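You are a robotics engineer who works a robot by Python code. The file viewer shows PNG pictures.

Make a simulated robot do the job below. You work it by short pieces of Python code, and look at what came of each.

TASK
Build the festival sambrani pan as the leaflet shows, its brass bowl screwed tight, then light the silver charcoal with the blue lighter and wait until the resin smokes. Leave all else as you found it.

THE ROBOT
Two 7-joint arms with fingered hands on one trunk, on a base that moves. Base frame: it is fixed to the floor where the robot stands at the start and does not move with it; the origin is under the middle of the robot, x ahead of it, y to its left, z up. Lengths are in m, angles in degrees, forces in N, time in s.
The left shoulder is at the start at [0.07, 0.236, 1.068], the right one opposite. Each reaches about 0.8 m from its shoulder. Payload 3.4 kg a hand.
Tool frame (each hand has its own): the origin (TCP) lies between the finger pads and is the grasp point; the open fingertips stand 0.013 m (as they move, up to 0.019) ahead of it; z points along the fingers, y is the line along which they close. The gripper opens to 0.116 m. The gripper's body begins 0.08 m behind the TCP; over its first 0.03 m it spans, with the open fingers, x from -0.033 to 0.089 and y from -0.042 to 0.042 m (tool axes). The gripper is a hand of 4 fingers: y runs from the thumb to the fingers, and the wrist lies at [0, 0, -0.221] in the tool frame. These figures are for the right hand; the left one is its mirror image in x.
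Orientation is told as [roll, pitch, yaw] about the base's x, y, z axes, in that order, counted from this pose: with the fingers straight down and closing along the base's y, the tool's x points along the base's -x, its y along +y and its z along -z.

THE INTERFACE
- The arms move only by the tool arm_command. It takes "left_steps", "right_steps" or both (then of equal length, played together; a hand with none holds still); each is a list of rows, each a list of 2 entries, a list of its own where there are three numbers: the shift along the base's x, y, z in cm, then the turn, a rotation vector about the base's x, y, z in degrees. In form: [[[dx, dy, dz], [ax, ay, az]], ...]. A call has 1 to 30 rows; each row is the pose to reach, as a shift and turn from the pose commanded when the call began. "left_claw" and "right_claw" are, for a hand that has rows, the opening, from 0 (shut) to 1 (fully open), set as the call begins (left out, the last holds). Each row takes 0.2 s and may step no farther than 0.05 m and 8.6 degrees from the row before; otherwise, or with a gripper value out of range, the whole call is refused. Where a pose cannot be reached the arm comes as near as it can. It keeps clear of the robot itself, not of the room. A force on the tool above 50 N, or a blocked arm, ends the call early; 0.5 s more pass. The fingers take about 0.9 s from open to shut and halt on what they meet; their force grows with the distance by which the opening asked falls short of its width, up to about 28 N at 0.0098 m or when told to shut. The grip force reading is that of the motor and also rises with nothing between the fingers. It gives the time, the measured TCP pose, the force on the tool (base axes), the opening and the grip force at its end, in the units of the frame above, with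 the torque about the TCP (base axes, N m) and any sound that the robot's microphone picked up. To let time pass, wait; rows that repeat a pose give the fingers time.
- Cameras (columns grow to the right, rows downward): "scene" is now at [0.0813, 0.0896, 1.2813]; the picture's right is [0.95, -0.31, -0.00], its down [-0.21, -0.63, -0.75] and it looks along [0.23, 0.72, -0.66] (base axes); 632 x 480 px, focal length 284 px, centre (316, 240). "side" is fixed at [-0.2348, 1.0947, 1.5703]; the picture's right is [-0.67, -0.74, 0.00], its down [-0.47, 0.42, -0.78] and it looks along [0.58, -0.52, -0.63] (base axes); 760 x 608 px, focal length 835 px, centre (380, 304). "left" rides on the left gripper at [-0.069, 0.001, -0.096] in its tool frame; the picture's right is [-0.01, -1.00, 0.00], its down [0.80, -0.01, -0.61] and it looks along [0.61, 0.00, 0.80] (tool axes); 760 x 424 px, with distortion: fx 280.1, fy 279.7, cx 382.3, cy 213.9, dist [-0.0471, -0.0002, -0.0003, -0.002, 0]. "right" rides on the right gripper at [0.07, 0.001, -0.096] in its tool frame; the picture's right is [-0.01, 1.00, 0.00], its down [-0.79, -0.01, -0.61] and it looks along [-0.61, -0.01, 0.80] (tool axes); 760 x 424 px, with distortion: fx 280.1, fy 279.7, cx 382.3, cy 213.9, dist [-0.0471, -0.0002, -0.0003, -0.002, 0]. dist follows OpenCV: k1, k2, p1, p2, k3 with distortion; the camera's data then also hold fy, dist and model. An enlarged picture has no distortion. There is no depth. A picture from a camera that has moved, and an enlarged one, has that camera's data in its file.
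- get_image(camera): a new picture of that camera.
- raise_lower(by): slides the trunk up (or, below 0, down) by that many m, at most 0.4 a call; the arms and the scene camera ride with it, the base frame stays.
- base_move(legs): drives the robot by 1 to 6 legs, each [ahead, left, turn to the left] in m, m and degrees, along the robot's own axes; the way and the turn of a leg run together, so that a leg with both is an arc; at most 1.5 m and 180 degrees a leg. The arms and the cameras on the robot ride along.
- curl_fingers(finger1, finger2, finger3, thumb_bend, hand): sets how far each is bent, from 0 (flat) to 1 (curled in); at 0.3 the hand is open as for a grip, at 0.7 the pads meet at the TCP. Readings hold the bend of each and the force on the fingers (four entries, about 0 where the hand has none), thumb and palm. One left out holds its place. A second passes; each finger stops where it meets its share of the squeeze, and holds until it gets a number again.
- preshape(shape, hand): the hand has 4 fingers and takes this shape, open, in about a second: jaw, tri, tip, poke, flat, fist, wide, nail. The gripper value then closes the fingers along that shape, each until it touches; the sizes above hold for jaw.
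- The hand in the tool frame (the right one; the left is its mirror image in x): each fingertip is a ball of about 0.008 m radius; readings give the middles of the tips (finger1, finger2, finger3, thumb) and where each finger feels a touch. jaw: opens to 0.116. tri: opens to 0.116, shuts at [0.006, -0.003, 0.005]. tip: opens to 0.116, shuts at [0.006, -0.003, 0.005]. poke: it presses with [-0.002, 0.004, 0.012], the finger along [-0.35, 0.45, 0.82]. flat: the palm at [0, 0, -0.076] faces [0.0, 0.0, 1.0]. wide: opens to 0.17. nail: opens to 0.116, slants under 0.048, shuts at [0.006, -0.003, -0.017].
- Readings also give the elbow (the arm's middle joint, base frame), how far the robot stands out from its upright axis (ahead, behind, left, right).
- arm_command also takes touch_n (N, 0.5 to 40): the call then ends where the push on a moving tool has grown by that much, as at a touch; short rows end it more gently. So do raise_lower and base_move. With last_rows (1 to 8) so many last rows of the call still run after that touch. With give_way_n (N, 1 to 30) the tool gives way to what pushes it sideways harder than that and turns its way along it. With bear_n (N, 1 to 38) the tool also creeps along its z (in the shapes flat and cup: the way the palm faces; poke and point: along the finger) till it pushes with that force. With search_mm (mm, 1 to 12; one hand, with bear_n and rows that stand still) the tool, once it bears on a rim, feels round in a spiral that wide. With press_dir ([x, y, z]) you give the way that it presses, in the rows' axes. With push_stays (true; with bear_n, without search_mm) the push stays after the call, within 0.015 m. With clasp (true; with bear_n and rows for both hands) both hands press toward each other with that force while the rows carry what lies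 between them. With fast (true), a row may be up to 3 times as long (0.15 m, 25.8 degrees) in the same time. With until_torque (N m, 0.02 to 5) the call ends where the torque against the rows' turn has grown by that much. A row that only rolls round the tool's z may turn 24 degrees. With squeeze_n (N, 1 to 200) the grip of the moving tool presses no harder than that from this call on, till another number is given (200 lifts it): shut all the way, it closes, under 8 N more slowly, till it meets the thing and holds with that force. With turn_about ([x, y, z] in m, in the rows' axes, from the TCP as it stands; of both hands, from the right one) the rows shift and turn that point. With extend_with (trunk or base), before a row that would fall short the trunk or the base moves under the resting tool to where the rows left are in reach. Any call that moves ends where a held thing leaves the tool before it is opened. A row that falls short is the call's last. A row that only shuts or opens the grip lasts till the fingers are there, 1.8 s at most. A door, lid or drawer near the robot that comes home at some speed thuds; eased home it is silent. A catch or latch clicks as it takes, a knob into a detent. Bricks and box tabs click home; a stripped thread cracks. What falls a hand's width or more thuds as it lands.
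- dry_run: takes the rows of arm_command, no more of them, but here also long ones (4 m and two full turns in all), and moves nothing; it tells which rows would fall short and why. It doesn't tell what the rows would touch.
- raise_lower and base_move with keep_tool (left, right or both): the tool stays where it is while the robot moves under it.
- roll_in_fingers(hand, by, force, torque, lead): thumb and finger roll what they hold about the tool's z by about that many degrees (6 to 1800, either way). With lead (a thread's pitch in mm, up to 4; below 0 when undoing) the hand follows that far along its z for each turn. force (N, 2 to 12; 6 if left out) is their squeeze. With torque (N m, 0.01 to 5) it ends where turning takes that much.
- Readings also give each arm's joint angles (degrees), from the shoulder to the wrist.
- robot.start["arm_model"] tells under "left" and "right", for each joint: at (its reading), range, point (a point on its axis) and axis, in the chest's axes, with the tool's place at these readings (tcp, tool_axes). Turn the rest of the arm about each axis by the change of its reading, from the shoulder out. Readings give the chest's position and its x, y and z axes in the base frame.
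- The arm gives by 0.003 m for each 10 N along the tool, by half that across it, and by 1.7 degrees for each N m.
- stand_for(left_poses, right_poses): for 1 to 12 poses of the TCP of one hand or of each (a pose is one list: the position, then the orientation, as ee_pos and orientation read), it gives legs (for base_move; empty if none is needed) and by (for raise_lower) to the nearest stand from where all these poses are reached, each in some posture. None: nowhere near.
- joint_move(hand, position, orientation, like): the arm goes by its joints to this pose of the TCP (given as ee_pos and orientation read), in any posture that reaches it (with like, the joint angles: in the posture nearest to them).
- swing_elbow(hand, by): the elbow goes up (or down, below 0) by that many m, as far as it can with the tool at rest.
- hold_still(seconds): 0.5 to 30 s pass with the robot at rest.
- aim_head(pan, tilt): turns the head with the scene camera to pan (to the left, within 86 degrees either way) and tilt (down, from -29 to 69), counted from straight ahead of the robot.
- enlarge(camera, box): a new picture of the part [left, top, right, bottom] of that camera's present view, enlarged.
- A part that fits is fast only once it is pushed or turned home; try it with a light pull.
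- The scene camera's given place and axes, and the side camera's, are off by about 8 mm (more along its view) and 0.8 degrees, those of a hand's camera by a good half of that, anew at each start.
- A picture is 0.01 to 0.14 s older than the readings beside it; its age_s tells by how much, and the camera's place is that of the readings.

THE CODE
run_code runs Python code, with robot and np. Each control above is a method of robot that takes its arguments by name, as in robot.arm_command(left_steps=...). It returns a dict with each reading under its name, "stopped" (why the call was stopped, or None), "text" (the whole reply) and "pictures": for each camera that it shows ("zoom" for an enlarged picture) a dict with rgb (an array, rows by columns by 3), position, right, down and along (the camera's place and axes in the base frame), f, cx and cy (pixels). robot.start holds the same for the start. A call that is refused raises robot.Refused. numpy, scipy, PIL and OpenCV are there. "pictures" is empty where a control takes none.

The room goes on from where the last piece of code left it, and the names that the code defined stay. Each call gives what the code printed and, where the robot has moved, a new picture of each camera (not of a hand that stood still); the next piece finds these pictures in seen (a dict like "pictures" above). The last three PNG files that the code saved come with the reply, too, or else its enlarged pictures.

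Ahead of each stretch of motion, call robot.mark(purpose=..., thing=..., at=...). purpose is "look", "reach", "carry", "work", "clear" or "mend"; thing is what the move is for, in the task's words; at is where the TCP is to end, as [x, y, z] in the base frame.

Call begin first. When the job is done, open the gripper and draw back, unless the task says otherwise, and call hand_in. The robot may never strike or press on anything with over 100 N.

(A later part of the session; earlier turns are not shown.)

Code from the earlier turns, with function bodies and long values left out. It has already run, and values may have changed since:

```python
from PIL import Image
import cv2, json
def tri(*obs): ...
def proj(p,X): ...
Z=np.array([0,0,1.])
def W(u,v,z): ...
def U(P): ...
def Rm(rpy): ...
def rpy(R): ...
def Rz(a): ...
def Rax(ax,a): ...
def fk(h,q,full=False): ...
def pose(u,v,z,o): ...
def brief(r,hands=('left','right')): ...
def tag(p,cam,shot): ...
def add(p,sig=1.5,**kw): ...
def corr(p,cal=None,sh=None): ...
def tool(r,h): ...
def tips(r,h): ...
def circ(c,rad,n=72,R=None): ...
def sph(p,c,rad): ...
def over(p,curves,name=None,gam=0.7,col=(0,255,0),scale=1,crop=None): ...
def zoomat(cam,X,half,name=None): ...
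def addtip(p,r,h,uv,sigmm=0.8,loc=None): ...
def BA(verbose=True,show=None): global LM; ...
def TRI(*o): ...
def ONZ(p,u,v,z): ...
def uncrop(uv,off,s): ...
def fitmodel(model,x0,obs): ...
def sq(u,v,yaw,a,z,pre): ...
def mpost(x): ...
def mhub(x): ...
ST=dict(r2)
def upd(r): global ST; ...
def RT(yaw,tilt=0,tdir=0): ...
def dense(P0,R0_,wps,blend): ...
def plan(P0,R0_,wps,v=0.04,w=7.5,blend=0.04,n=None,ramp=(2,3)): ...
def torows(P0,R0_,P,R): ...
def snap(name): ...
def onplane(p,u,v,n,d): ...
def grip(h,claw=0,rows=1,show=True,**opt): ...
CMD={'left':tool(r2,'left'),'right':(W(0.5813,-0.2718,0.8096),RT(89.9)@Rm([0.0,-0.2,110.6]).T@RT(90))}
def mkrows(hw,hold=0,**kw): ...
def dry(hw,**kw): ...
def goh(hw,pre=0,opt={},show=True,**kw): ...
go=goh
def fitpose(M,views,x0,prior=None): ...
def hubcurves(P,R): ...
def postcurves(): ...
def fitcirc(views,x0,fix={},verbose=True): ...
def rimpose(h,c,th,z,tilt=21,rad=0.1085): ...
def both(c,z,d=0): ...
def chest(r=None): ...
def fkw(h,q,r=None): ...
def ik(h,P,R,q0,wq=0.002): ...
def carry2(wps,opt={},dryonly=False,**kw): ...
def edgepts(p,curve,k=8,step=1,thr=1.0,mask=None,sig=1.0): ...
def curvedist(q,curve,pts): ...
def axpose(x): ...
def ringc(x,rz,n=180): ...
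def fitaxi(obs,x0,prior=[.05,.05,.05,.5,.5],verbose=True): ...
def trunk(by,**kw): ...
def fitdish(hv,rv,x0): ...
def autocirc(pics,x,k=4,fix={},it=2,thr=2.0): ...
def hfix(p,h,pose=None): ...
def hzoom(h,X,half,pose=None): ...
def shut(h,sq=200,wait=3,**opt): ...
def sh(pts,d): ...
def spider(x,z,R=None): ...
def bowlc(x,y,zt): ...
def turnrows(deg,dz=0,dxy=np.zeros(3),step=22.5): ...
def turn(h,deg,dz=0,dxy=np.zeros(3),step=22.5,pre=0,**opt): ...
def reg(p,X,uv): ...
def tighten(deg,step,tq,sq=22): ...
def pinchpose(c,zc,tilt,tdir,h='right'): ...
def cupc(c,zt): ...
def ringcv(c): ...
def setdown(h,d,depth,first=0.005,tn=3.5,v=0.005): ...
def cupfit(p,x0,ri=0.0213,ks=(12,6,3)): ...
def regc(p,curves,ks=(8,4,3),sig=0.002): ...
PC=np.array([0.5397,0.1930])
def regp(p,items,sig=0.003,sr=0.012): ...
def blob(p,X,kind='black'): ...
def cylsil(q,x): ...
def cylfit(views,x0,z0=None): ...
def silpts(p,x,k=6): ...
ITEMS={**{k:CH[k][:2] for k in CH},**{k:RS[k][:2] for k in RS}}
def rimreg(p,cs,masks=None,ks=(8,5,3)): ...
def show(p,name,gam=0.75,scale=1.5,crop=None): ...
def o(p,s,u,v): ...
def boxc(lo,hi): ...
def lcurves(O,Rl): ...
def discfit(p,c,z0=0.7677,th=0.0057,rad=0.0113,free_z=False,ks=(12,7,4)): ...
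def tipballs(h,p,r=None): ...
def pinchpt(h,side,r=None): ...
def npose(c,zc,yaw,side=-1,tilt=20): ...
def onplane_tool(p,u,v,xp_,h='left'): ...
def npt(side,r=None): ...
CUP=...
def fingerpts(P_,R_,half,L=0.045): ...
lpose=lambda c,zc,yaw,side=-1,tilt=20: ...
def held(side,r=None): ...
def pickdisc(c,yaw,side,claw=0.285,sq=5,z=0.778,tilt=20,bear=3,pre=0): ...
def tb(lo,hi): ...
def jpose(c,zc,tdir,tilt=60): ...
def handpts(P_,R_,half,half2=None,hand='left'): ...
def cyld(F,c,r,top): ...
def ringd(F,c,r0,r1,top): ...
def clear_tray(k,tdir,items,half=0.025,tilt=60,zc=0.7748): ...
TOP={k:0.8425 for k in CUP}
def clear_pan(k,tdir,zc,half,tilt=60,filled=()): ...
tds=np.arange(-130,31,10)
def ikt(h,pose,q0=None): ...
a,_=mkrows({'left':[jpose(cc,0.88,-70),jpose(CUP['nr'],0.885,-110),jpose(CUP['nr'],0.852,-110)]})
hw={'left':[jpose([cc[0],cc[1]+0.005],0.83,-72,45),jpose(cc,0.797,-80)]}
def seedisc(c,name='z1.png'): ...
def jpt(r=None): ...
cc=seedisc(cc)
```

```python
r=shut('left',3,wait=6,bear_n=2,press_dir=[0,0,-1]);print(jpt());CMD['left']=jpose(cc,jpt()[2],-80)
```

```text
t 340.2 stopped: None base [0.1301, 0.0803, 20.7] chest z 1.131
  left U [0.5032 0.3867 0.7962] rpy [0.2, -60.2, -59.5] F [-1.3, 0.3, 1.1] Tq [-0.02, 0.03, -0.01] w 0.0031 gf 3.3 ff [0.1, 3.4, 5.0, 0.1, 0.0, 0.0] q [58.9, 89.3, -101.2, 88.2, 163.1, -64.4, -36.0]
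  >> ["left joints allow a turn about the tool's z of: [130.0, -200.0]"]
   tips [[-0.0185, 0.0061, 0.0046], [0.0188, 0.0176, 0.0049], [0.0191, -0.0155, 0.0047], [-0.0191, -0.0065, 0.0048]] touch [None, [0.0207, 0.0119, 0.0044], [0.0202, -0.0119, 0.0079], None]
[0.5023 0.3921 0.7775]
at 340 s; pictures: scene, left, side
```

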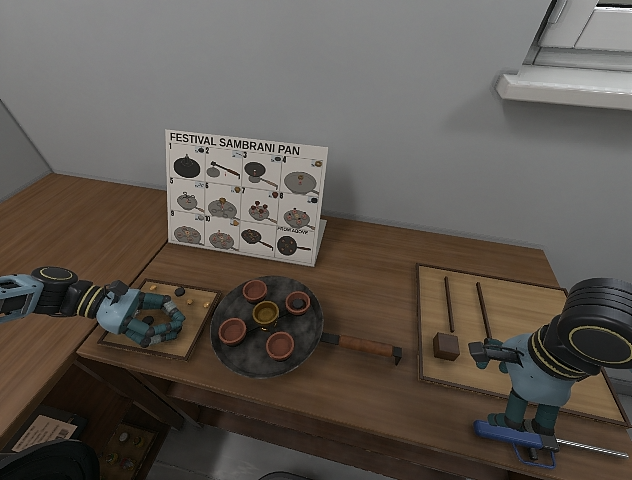

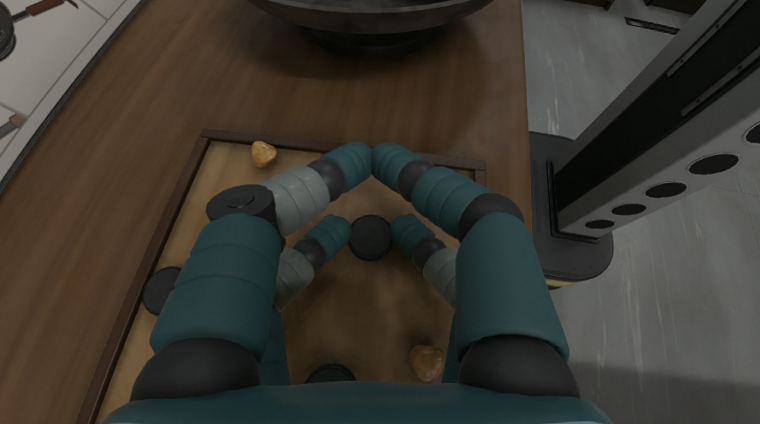

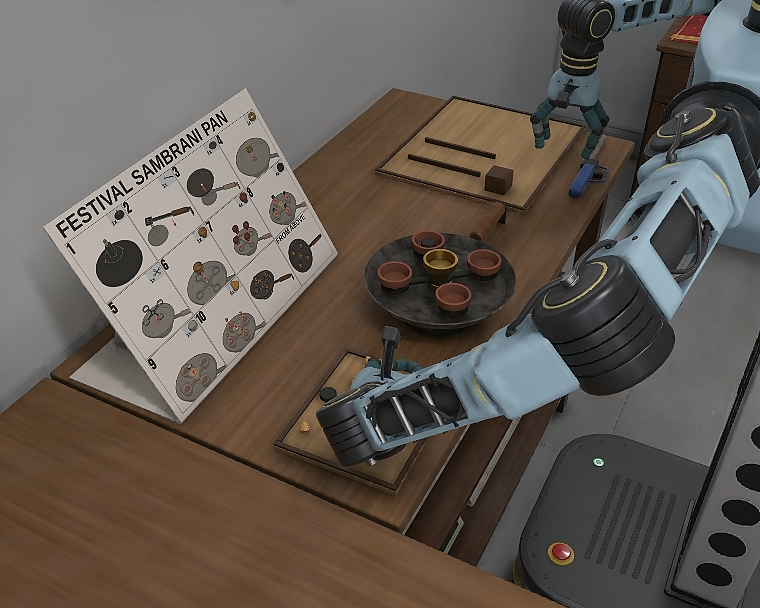

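```python
snap('S66');pz0=hzoom('left',W(*cc,0.773),0.022)
robot.mark(purpose='carry',thing='second black charcoal to a clay cup',at=[float(a) for a in jpose(CUP['nl'],0.852,-80)[0]])
r=go({'left':[(CMD['left'][0]+0.015*Z,None)]},v=0.005,ramp=(1.5,1))
```

```text
t 341.4 stopped: None base [0.1301, 0.0803, 20.7] chest z 1.131
  left U [0.504  0.3847 0.8092] rpy [0.4, -60.1, -59.6] F [0.2, -0.5, 0.8] Tq [-0.01, 0.02, -0.01] w 0.0033 gf 3.0 ff [0.0, 3.7, 3.7, 0.0, 0.0, 0.1] q [59.8, 91.2, -99.8, 90.3, 161.7, -64.8, -33.7]
  >> ["left joints allow a turn about the tool's z of: [130.0, -200.0]"]
   off mm [ 0.5 -2.3 -2. ] deg [-0.1 -0.2  0.3] tips [[-0.0185, 0.0061, 0.0046], [0.0188, 0.0176, 0.0049], [0.0191, -0.0155, 0.0047], [-0.0191, -0.0065, 0.0048]] touch [None, [0.0197, 0.0125, 0.0048], [0.0198, -0.01, 0.0064], None]
at 341 s; pictures: scene, left, side, 439_zoom.png
```

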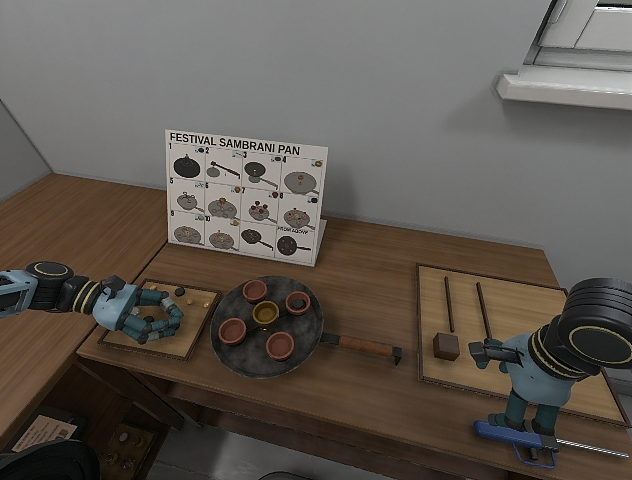

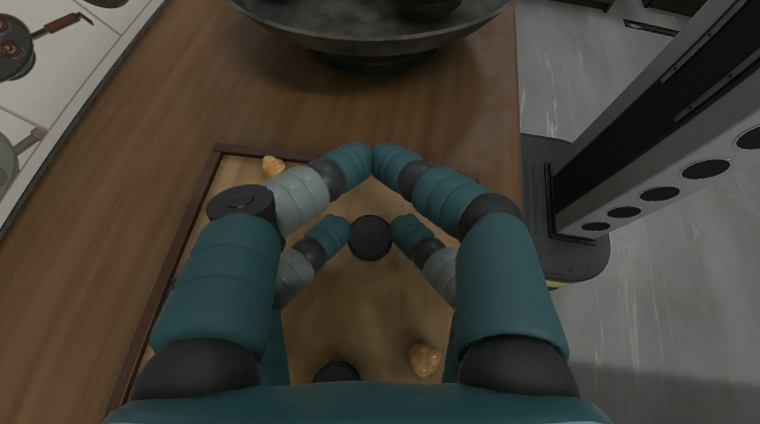

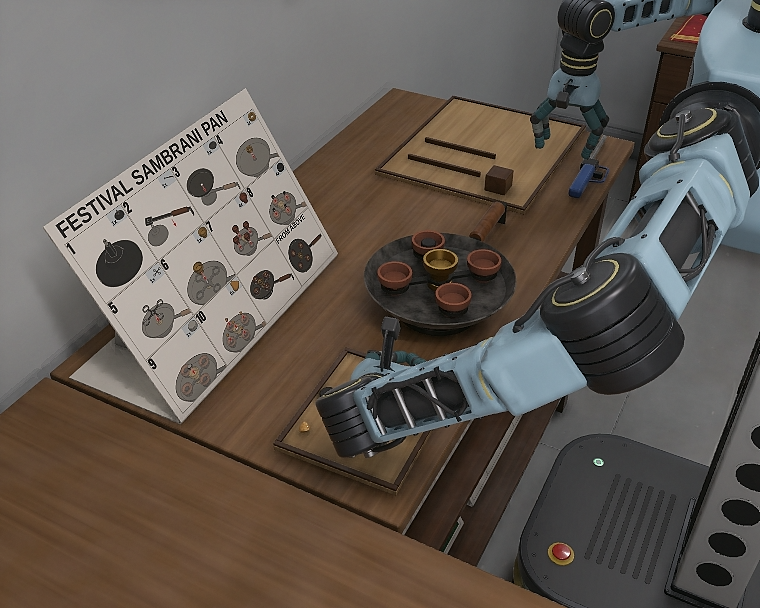

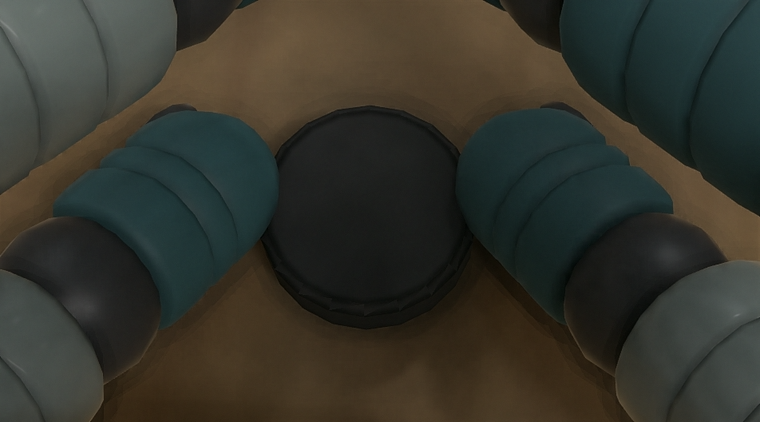

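```python
snap('S67');pz1=hzoom('left',W(*cc,0.788),0.022)
r=upd(robot.hold_still(seconds=1.0));brief(r,['left']);print(r['left_fingertips'],r['left_touch'])
pz2=hzoom('left',W(*cc,0.788),0.022)
Image.fromarray(np.vstack([over(p,[],gam=0.55,crop=(150,60,610,360)) for p in (pz0,pz1,pz2)])).save('z1.png')
p3=zoomat('scene',W(*cc,0.788),0.04);show(p3,'z2.png',gam=0.6,scale=1.3)
```

```text
t 342.4 stopped: None base [0.1301, 0.0803, 20.7] chest z 1.131
  left U [0.5041 0.3846 0.8092] rpy [0.4, -60.2, -59.6] F [0.3, 0.2, -0.5] Tq [0.0, 0.01, -0.01] w 0.0033 gf 3.2 ff [0.1, 3.7, 3.6, 0.0, 0.0, 0.1] q [59.7, 91.2, -99.8, 90.3, 161.7, -64.8, -33.7]
[[-0.0185, 0.0061, 0.0046], [0.0188, 0.0176, 0.0049], [0.0191, -0.0155, 0.0047], [-0.0191, -0.0065, 0.0048]] [None, [0.0195, 0.0118, 0.0047], [0.019, -0.0097, 0.0059], None]
at 342 s; pictures: scene, side, z1.png, z2.png
```

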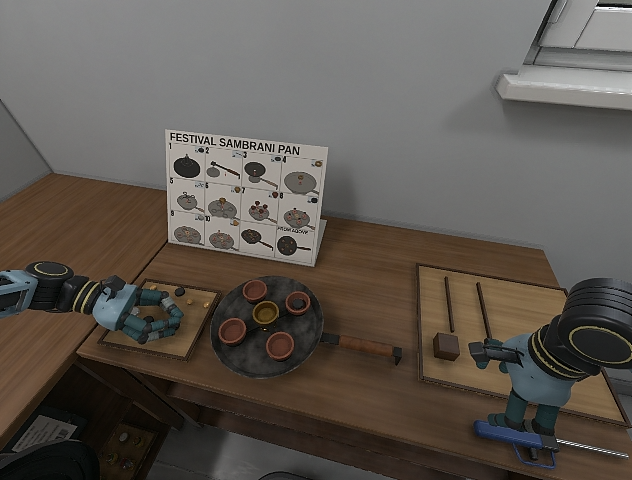

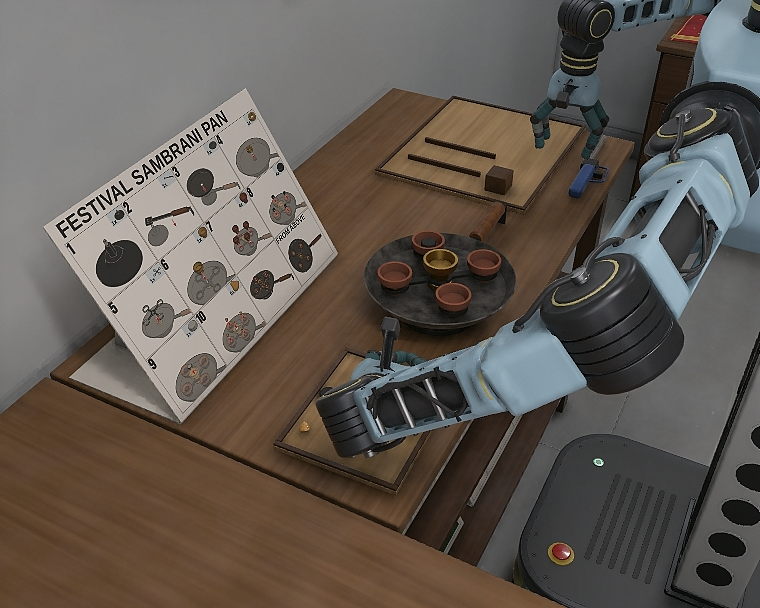

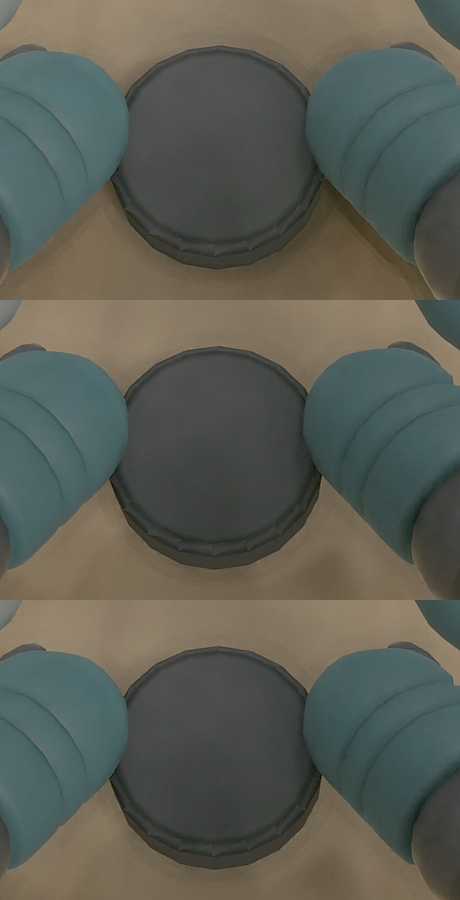

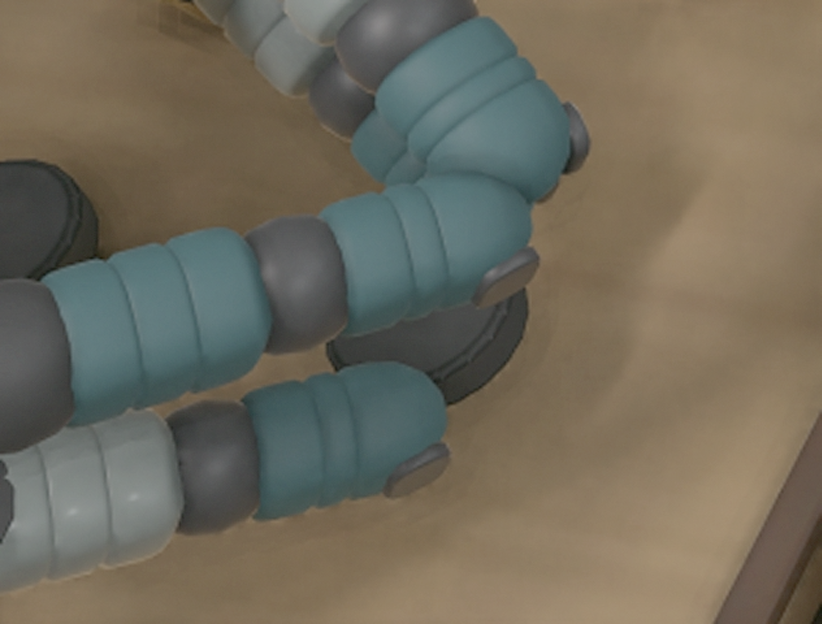

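```python
def carryto(k,tdir,zc,tilt=60,zt=0.885,v=0.035,off=(0,0),dryrun=False,td0=None):
    P_,R_=CMD['left'];p0=U(P_+R_@np.array([0.019,0,0.0045]));c=CUP[k]+np.array(off)
    zd=U(R_[:,2]);t0=np.degrees(np.arctan2(zd[1],zd[0]));tl0=np.degrees(np.arccos(-zd[2]))
    m=p0[:2]+(c-p0[:2])*0.12;m2=p0[:2]+(c-p0[:2])*0.5
    hw={'left':[jpose(m,0.865,t0+(tdir-t0)*0.15,tl0),jpose(m2,zt+0.003,t0+(tdir-t0)*0.6,tilt),jpose(c,zt-0.003,tdir,tilt),jpose(c,zc,tdir,tilt)]}
    if dryrun: return dry(hw,v=v,blend=0.03,ramp=(3,4))
    robot.mark(purpose='carry',thing=THING,at=[float(a) for a in jpose(c,TOP[k]+0.009,tdir,tilt)[0]])
    return go(hw,v=v,blend=0.03,ramp=(3,4))
THING='second black charcoal to a clay cup'
carryto('nr',-112,0.862,dryrun=True)
r=carryto('nr',-112,0.862)
```

```text
12 rows: ['every row is in reach'] []
t 345.3 stopped: None base [0.1301, 0.0803, 20.7] chest z 1.1304
  left U [0.4861 0.142  0.8805] rpy [0.0, -59.9, -91.5] F [0.2, -0.5, 0.6] Tq [0.0, -0.01, -0.01] w 0.0029 gf 3.0 ff [0.0, 3.5, 3.5, 0.0, 0.0, 0.0] q [68.0, 68.7, -90.4, 113.1, 137.9, -61.0, -2.3]
  >> ["left joints allow a turn about the tool's z of: [180.0, -190.0]"]
   off mm [-0.2 -1.5 -0.2] deg [ 0.1 -0.   0. ] tips [[-0.0185, 0.0061, 0.0046], [0.0188, 0.0176, 0.0049], [0.0191, -0.0155, 0.0047], [-0.0191, -0.0065, 0.0048]] touch [None, [0.0199, 0.0126, 0.0046], [0.0194, -0.0101, 0.0049], None]
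at 345 s; pictures: scene, left, side
```

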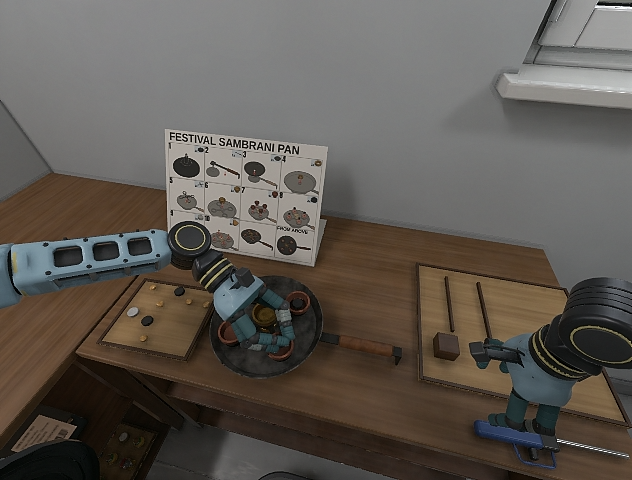

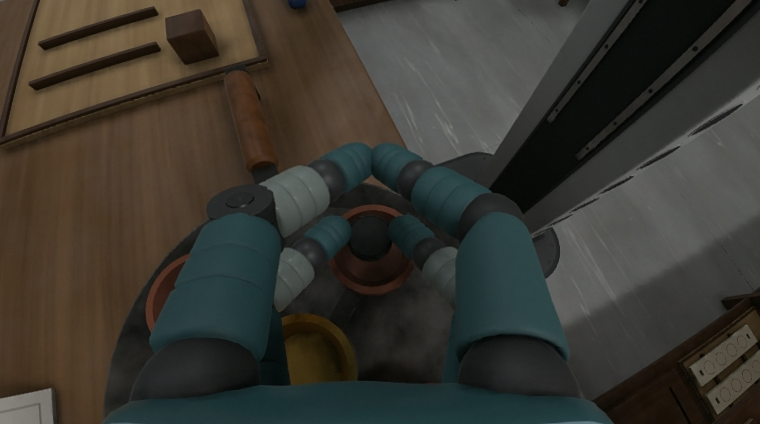

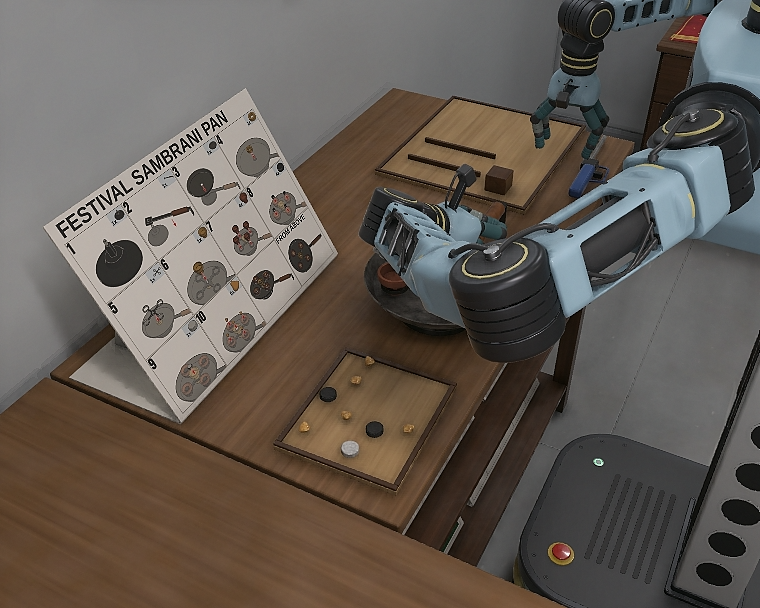

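```python
snap('S68')
def seecup(k,name='z1.png'):
    pz=hzoom('left',W(*CUP[k],TOP[k]),0.032);q=corr(pz);im=pz['rgb'].astype(float)
    def isrim(a):
        x,y=int(a[0]),int(a[1]);w=im[max(y-7,0):y+8,max(x-7,0):x+8].reshape(-1,3);return (w[:,1]>w[:,0]+4).mean()<0.05
    x=np.array([*CUP[k],TOP[k],0.025])
    for kk in (22,10,5):
        e=edgepts(pz,circ(W(*x[:3]),0.0249,90),k=kk,thr=1.5,mask=isrim)
        # keep edges where the warm colour ends outward
        m=proj(q,W(*x[:3]))[0];out=[]
        for a in proj(q,circ(W(*x[:3]),0.0249,90)):
            if not(25<a[0]<735 and 25<a[1]<397 and isrim(a)): continue
            b=(a-m)/np.linalg.norm(a-m);s=np.arange(-kk,kk+.1,.5);X=(a+s[:,None]*b).astype(np.float32)
            v=cv2.remap(cv2.GaussianBlur(pz['rgb'].astype(np.float32),(0,0),1.2),X[:,0:1],X[:,1:2],cv2.INTER_LINEAR)[:,0];w=(v[:,0]-v[:,2])/(v[:,0]+v[:,2]+8);g=np.gradient(w);j=g.argmin()
            if 0<j<len(s)-1 and g[j]<-0.01: out.append(X[j])
        x=fitcirc([(pz,np.array(out))],x,fix=dict(r=0.0249,z=TOP[k]),verbose=False)
    xf=fitcirc([(pz,np.array(out))],x,fix=dict(r=0.0249),verbose=False)
    print('cup',k,x[:2],'free z',xf[:3],'model',CUP[k],len(out))
    over(pz,[circ(W(*xf[:3]),0.0249),circ(W(*xf[:3]),0.0213)]+tipballs('left',pz),name,gam=0.6,scale=1.3);return x,xf,pz
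x,xf,pz=seecup('nr')
P_,R_=CMD['left'];pp=U(P_+R_@np.array([0.019,0,0.0045]));xd,e=discfit(pz,pp,z0=pp[2]-0.008,ks=(6,4));print(pp,xd,e)
del ITEMS['Cc']
print('  ',tds)
for k in ('Ca','Cd','Cs'): print(k,np.round([1e3*clear_tray(k,t,ITEMS,half=0.0235) for t in tds]).astype(int))
```

```text
cup nr [0.4892 0.1499] free z [0.4893 0.1498 0.8407] model [0.4884 0.1486] 26
[0.4884 0.1486 0.862 ] [0.4897 0.1485 0.854  0.8597 0.0113] 0.45524784865324186
   [-130 -120 -110 -100  -90  -80  -70  -60  -50  -40  -30  -20  -10    0
   10   20   30]
Ca [-3 -5 -5 -2  2  5  2 -1 -5 -6 -4 -2  1  3  6  9 12]
Cd [-3 -3 -3 -3 -3 -3 -3 -3 -3 -3 -2 -2 -5 -4 -3 -1 -3]
Cs [ 1  2  4  6  9  7  5  3  2  1  0 -1 -2 -2 -2 -1  0]
at 345 s; pictures: z1.png
```

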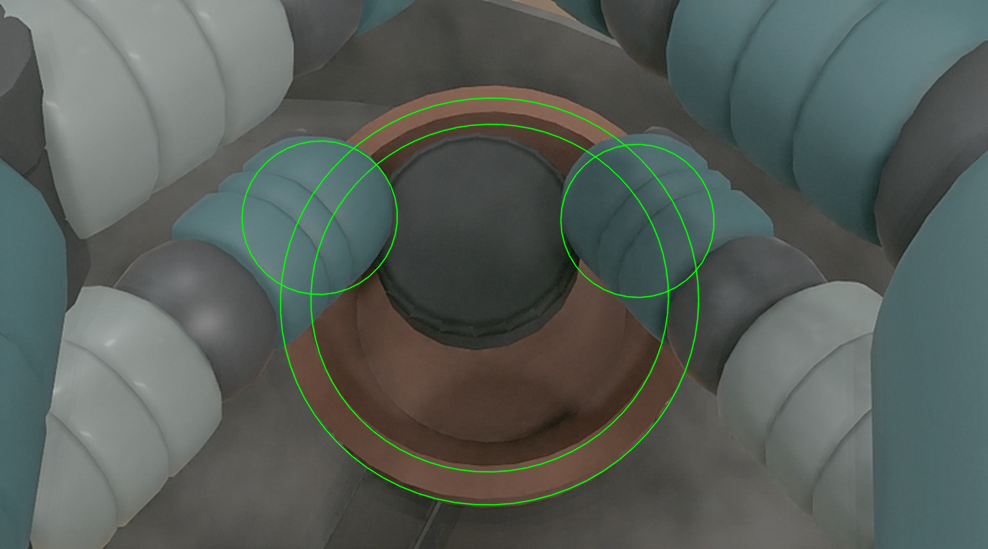

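```python
def leave(k,tdir,nxt,td2,claw,tilt=60,tilt2=60,zh=0.797,dryrun=False,pre=2,up=0.88):
    P_,R_=CMD['left'];c=U(P_+R_@np.array([0.019,0,0.0045]))[:2];nxt=np.array(nxt[:2])
    hw={'left':[jpose(c,up,tdir,tilt),jpose(c+(nxt-c)*0.5,up+0.003,(tdir+td2)/2,(tilt+tilt2)/2),jpose(c+(nxt-c)*0.93,0.85,td2,tilt2),jpose(nxt,zh,td2,tilt2)]}
    if dryrun: return dry(hw,blend=0.018)
    robot.mark(purpose='reach',thing=THING,at=[float(a) for a in jpose(nxt,0.776,td2,tilt2)[0]])
    return go(hw,pre=pre,opt=dict(left_claw=claw),blend=0.018)
r=go({'left':[jpose(CUP['nr']+np.array([-0.0005,0]),0.8525,-112)]},v=0.005,ramp=(1,1.5))
THING='third black charcoal'
leave('nr',-112,ITEMS['Ca'],-79,0.27,dryrun=True)
r=leave('nr',-112,ITEMS['Ca'],-79,0.27)
```

```text
t 346.2 stopped: None base [0.1301, 0.0803, 20.7] chest z 1.1305
  left U [0.4855 0.1415 0.8704] rpy [0.2, -59.9, -91.6] F [-0.1, -0.2, 2.5] Tq [-0.06, -0.08, 0.0] w 0.0029 gf 3.2 ff [0.1, 5.9, 3.4, 0.0, 0.0, 0.1] q [66.9, 68.1, -90.7, 112.2, 137.6, -60.4, -3.6]
  >> ["left joints allow a turn about the tool's z of: [170.0, -190.0]"]
   off mm [-0.3 -2.  -0.8] deg [ 0.1 -0.1  0.1] tips [[-0.0185, 0.0061, 0.0046], [0.0188, 0.0176, 0.0049], [0.0191, -0.0155, 0.0047], [-0.0191, -0.0065, 0.0048]] touch [None, [0.0215, 0.0147, 0.0092], [0.02, -0.0101, 0.0061], None]
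12 rows: ['every row is in reach'] []
t 350.4 stopped: None base [0.1301, 0.0803, 20.7] chest z 1.1289
  left U [0.5042 0.4558 0.8145] rpy [-0.3, -60.0, -58.2] F [-0.7, -0.9, 0.0] Tq [0.01, 0.02, -0.01] w 0.0321 gf 0.1 ff [0.1, 0.0, 0.1, 0.0, 0.0, 0.0] q [54.4, 88.8, -93.7, 74.3, 163.3, -77.4, -36.6]
  >> ["left joints allow a turn about the tool's z of: [130.0, -200.0]"]
   off mm [-2.2 -0.8 -1.2] deg [-0.   0.1  0.1] tips [[-0.0189, 0.0241, 0.0051], [0.0202, 0.0236, 0.0039], [0.0196, -0.0244, 0.0049], [-0.0191, -0.0239, 0.0045]] touch None
at 350 s; pictures: scene, left, side
```

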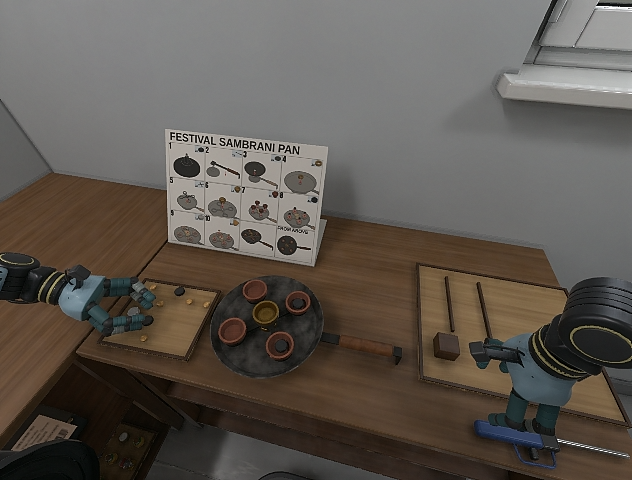

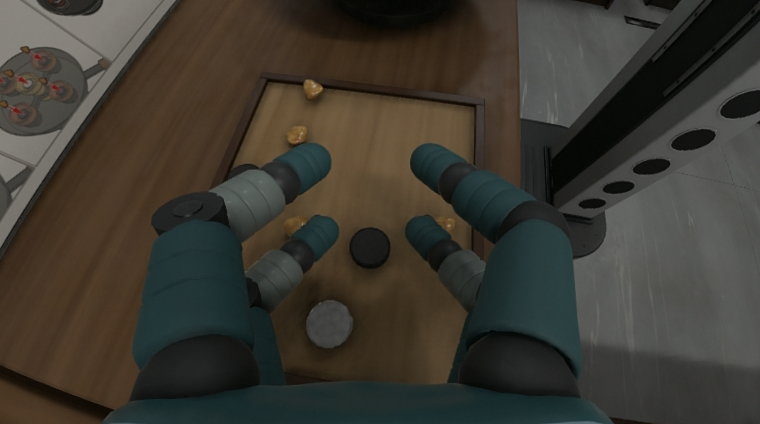

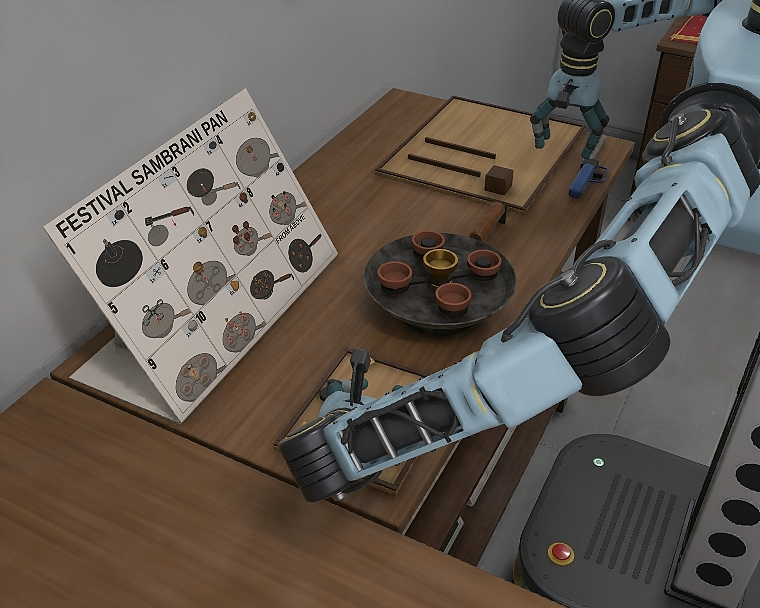

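```python
snap('S69')
def seepan(name='z2.png',half=0.075):
    ps=zoomat('scene',W(0.54,0.19,0.84),half)
    over(ps,[circ(W(*CUP[k],TOP[k]),0.0213) for k in CUP],name,gam=0.6,scale=1.5);return ps
ps=seepan()
cc=seedisc(ITEMS['Ca'])
dry({'left':[jpose(cc,0.774,-79)]})
```

```text
disc [0.5073 0.462 ] 0.41 [0.5073 0.4622 0.7684] 0.41 expected [0.5054 0.4621]
2 rows: ['every row is in reach'] []
at 350 s; pictures: scene, side, z2.png, z1.png
```

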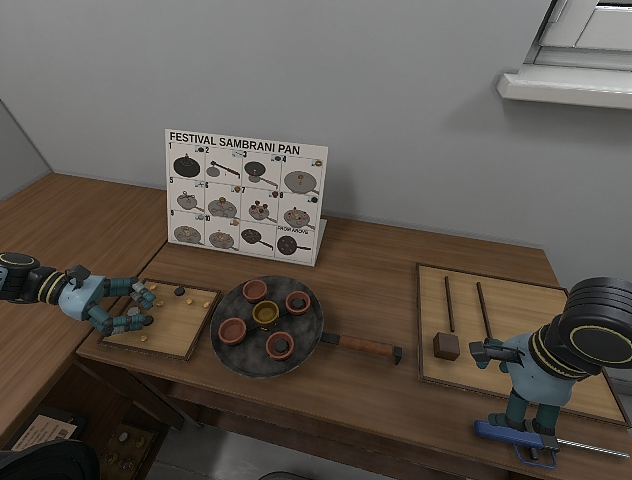

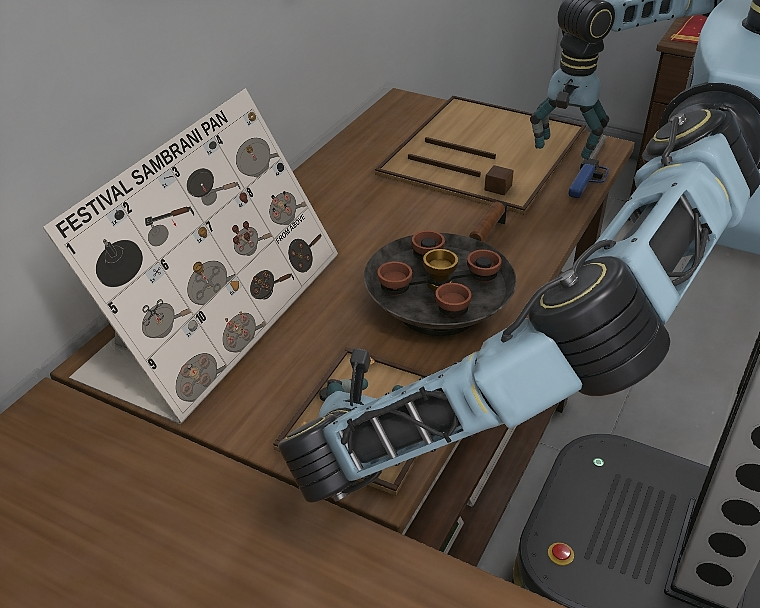

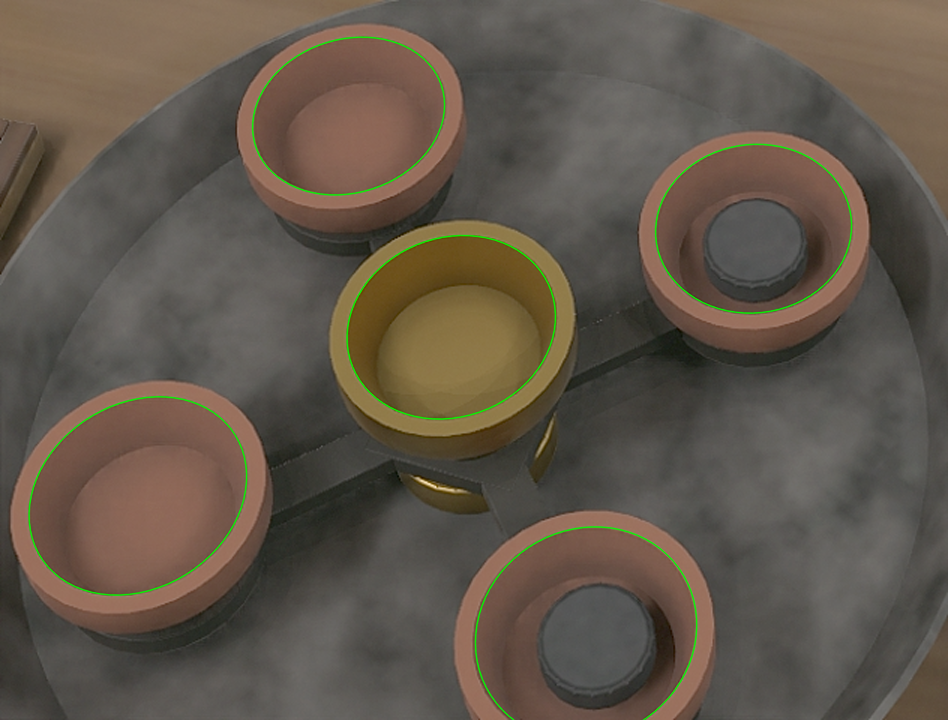

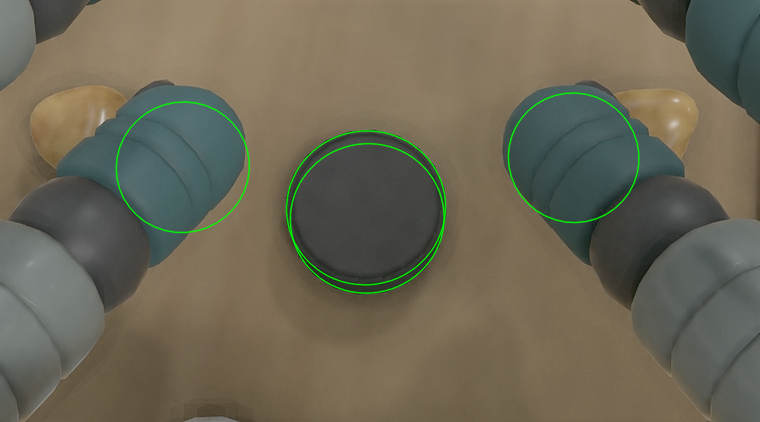

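```python
def jpick(c,tdir,sq=3,tilt=60,z0=0.779,wait=6):
    r=go({'left':[jpose(c,z0,tdir,tilt)]},v=0.01,show=False)
    r=go({'left':[jpose(c,0.772,tdir,tilt)]},v=0.003,ramp=(1,1),opt=dict(touch_n=2),show=False);z1=jpt()[2];print('touch at',jpt(),bool(r['stopped']))
    r=shut('left',sq,wait=wait,bear_n=2,press_dir=[0,0,-1]);print(jpt());CMD['left']=jpose(c,(z1+jpt()[2])/2,tdir,tilt);return r
def gripok(r,lo=0.014):
    t=r['left_fingertips'];tc=r['left_touch'] or [None]*4;ff=r['left_finger forces']
    ok=r['left_gripper_force']>2 and min(ff[1],ff[2])>2 and (t[1][1]-t[2][1])/2>lo and tc[1] is not None and tc[2] is not None and max(tc[1][0],tc[2][0])<0.0225
    print('grip ok',ok);return ok
r=jpick(cc,-79)
if gripok(r):
    THING='third black charcoal to a clay cup'
    go({'left':[(CMD['left'][0]+0.012*Z,None)]},v=0.006,ramp=(1.5,1),show=False)
    if gripok(ST): r=carryto('fl',-85,0.8545)
```

```text
touch at [0.5066 0.4607 0.7759] True
t 355.4 stopped: None base [0.1301, 0.0802, 20.7] chest z 1.1289
  left U [0.5077 0.4548 0.7947] rpy [-0.2, -59.8, -58.2] F [1.1, -0.8, 2.1] Tq [0.0, -0.03, -0.04] w 0.0045 gf 3.1 ff [0.1, 4.2, 4.0, 0.0, 0.0, 0.1] q [52.4, 85.6, -94.4, 70.6, 164.7, -77.2, -39.2]
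  >> ["left joints allow a turn about the tool's z of: [130.0, -210.0]"]
   tips [[-0.0182, 0.0074, 0.0033], [0.019, 0.0183, 0.0051], [0.0191, -0.0172, 0.0055], [-0.0191, -0.0059, 0.004]] touch [None, [0.0198, 0.0134, 0.0062], [0.0199, -0.0118, 0.006], None]
[0.5066 0.4603 0.776 ]
grip ok True
grip ok True
t 359.5 stopped: None base [0.1301, 0.0803, 20.7] chest z 1.13
  left U [0.5921 0.2313 0.8737] rpy [-0.1, -59.9, -64.4] F [0.5, 0.0, -1.0] Tq [0.01, -0.02, 0.01] w 0.0044 gf 3.3 ff [0.1, 3.2, 3.1, 0.1, 0.0, 0.0] q [57.8, 75.5, -78.6, 101.2, 143.4, -54.1, -1.1]
  >> ["left joints allow a turn about the tool's z of: [180.0, -180.0]"]
   off mm [ 0.4 -0.1  0.5] deg [0.1 0.1 0.1] tips [[-0.0182, 0.0074, 0.0033], [0.019, 0.0183, 0.0051], [0.0191, -0.0172, 0.0055], [-0.0191, -0.0059, 0.004]] touch [None, [0.0198, 0.0119, 0.005], [0.0208, -0.0109, 0.0052], None]
at 360 s; pictures: scene, left, side
```

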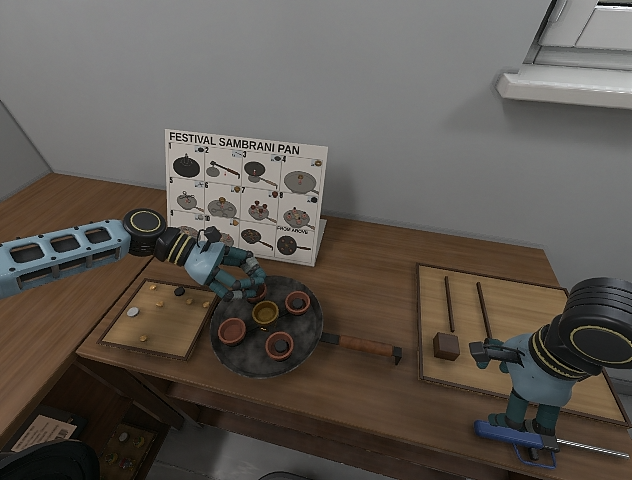

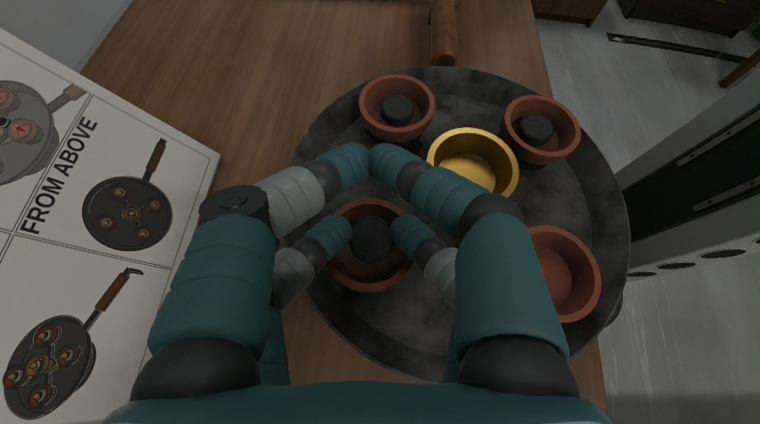

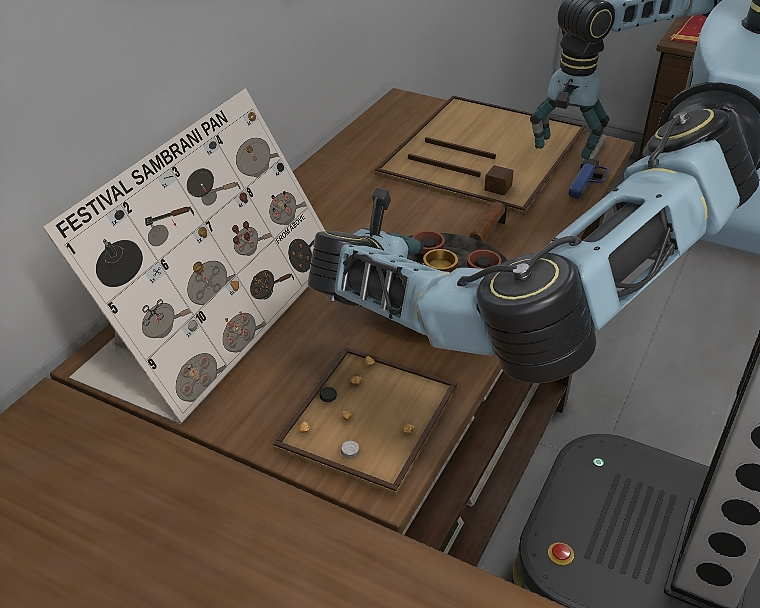

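```python
snap('S70')
del ITEMS['Ca']
pa=zoomat('side',W(0.56,0.43,0.772),0.08);pb=zoomat('scene',W(0.54,0.43,0.772),0.09)
TC=np.array([(0.4375,0.536),(0.446,0.3355),(0.617,0.343),(0.607,0.542)])
def clear_tray(k,tdir,items,half=0.025,tilt=60,zc=0.7748,shut=None,detail=False):
    D={};c=items[k]
    for hf in (half,shut or (0.0175 if k[0]=='C' else 0.013)):
        F=handpts(*jpose(c,zc,tdir,tilt),hf)
        for j,o_ in items.items():
            if j==k: continue
            d=cyld(F,o_,0.0116,0.7745) if j[0]=='C' else (np.linalg.norm(F[:,:3]-[o_[0],o_[1],0.7725],axis=1)-F[:,3]-0.008).min()
            D[j]=min(D.get(j,1),d)
        for a,b in zip(TC,np.roll(TC,-1,0)):
            t=(b-a)/np.linalg.norm(b-a);n=np.array([-t[1],t[0]]);s=(F[:,:2]-a)@n;al=(F[:,:2]-a)@t
            dr=np.hypot(np.maximum(np.abs(s-0.003)-0.003,0),np.maximum(np.maximum(-al,al-np.linalg.norm(b-a)),0));D['rim']=min(D.get('rim',1),(np.hypot(dr,np.maximum(F[:,2]-0.7695,0))-F[:,3]).min())
        D['pan']=min(D.get('pan',1),cyld(F,np.array(PC),0.111,0.824))
    return {j:round(1e3*d,1) for j,d in D.items() if d<0.008} if detail else min(D.values())
for t in (-45,-40,-35,-30,-25,-20,-15,10,15,20,25): print(t,clear_tray('Cd',t,ITEMS,half=0.0225,detail=True),ikt('left',jpose(ITEMS['Cd'],0.776,t)))
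rim=[np.array([W(*a,0.769) for a in [*TC,TC[0]]])]
cen=TC.mean(0);rim.append(np.array([W(*(a+0.006*np.sign(cen-a)),0.769) for a in [*TC,TC[0]]]))
over(pa,rim,'z1.png');over(pb,rim,'z2.png',scale=1.3)
```

```text
-45 {'R1': np.float64(7.0), 'R3': np.float64(8.0), 'rim': np.float64(-2.7)} (array([ 111,   96, -147,   95,  164,  -34,  -16]), np.float64(9.6))
-40 {'R1': np.float64(4.6), 'R3': np.float64(6.8), 'rim': np.float64(-2.6)} (array([ 111,   99, -147,   98,  164,  -29,  -15]), np.float64(7.6))
-35 {'R1': np.float64(2.6), 'R3': np.float64(5.4), 'rim': np.float64(-2.0)} (array([ 111,  101, -147,  101,  164,  -24,  -13]), np.float64(6.0))
-30 {'R1': np.float64(1.7), 'R3': np.float64(4.0), 'rim': np.float64(-1.1)} (array([ 111,  103, -147,  104,  164,  -18,  -12]), np.float64(5.0))
-25 {'R1': np.float64(2.2), 'R3': np.float64(2.4), 'rim': np.float64(0.0)} (array([ 110,  105, -147,  108,  164,  -12,  -11]), np.float64(4.5))
-20 {'R1': np.float64(3.9), 'R3': np.float64(0.8), 'rim': np.float64(1.4)} (array([ 110,  106, -147,  111,  164,   -6,   -9]), np.float64(4.7))
-15 {'R1': np.float64(6.7), 'R3': np.float64(-0.7), 'rim': np.float64(3.0)} (array([ 48,  97, -98, 113,  96,  18,  71]), np.float64(0.0))
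10 {'R2': np.float64(5.6), 'R3': np.float64(-1.2), 'rim': np.float64(6.8)} (array([ 44,  92, -95, 124, 151,  45,  29]), np.float64(0.0))
15 {'R2': np.float64(3.0), 'R3': np.float64(0.6), 'rim': np.float64(5.0)} (array([ 43,  90, -93, 125, 156,  51,  28]), np.float64(0.0))
20 {'R2': np.float64(0.9), 'R3': np.float64(2.9), 'rim': np.float64(3.3)} (array([ 42,  87, -91, 125, 160,  58,  27]), np.float64(0.0))
25 {'R2': np.float64(-0.9), 'R3': np.float64(5.6), 'rim': np.float64(1.7)} (array([ 41,  85, -89, 126, 164,  64,  26]), np.float64(0.0))
at 360 s; pictures: z1.png, z2.png
```

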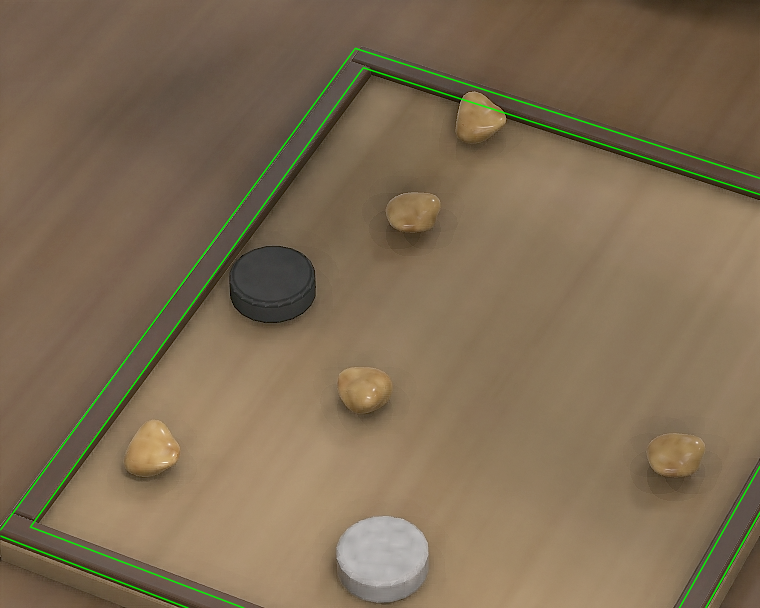

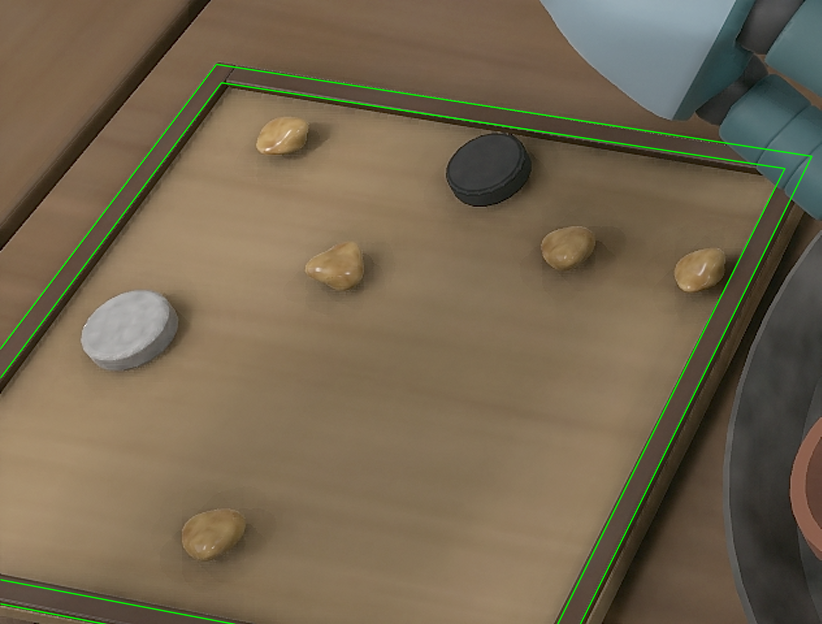

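```python
for t,tl in ((-22,60),(-22,55),(-25,55),(-22,50),(18,55)):
    print(t,tl,clear_tray('Cd',t,ITEMS,half=0.0225,tilt=tl,detail=True))
    P_,R_=CMD['left'];c=CUP['fl'];nxt=ITEMS['Cd']
    w=[jpose(c,0.88,-85,60),jpose(c+(nxt-c)*0.5,0.883,(t-85)/2,(60+tl)/2),jpose(c+(nxt-c)*0.93,0.85,t,tl),jpose(nxt,0.797,t,tl),jpose(nxt,0.775,t,tl)]
    a,_=mkrows({'left':w},blend=0.018);print('   ',len(a['left_steps']),robot.dry_run(**a)['text'].split('\n')[0][:400])
    w+=[jpose(nxt,0.865,t,tl),jpose(CUP['nl'],0.885,-75,tl),jpose(CUP['nl'],0.854,-75,tl)]
    a,_=mkrows({'left':w},blend=0.005,v=0.05,w=8.5);print('   ',len(a['left_steps']),robot.dry_run(**a)['text'].split('\n')[0][:400] if len(a['left_steps'])<=30 else '')
```

```text
-22 60 {'R1': np.float64(3.1), 'R3': np.float64(1.4), 'rim': np.float64(0.9)}
    14 every row is in reach
    21 every row is in reach
-22 55 {'R1': np.float64(5.4), 'R3': np.float64(1.6), 'rim': np.float64(0.9)}
    14 every row is in reach
    21 every row is in reach
-25 55 {'R1': np.float64(4.8), 'R3': np.float64(2.5), 'rim': np.float64(0.0)}
    13 every row is in reach
    20 every row is in reach
-22 50 {'R1': np.float64(7.8), 'R3': np.float64(1.9), 'rim': np.float64(0.9)}
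    14 every row is in reach
    21 every row is in reach
18 55 {'R2': np.float64(3.6), 'R3': np.float64(3.8), 'rim': np.float64(3.9)}
    19 every row is in reach
    30 every row is in reach
at 360 s; pictures: scene, side
```

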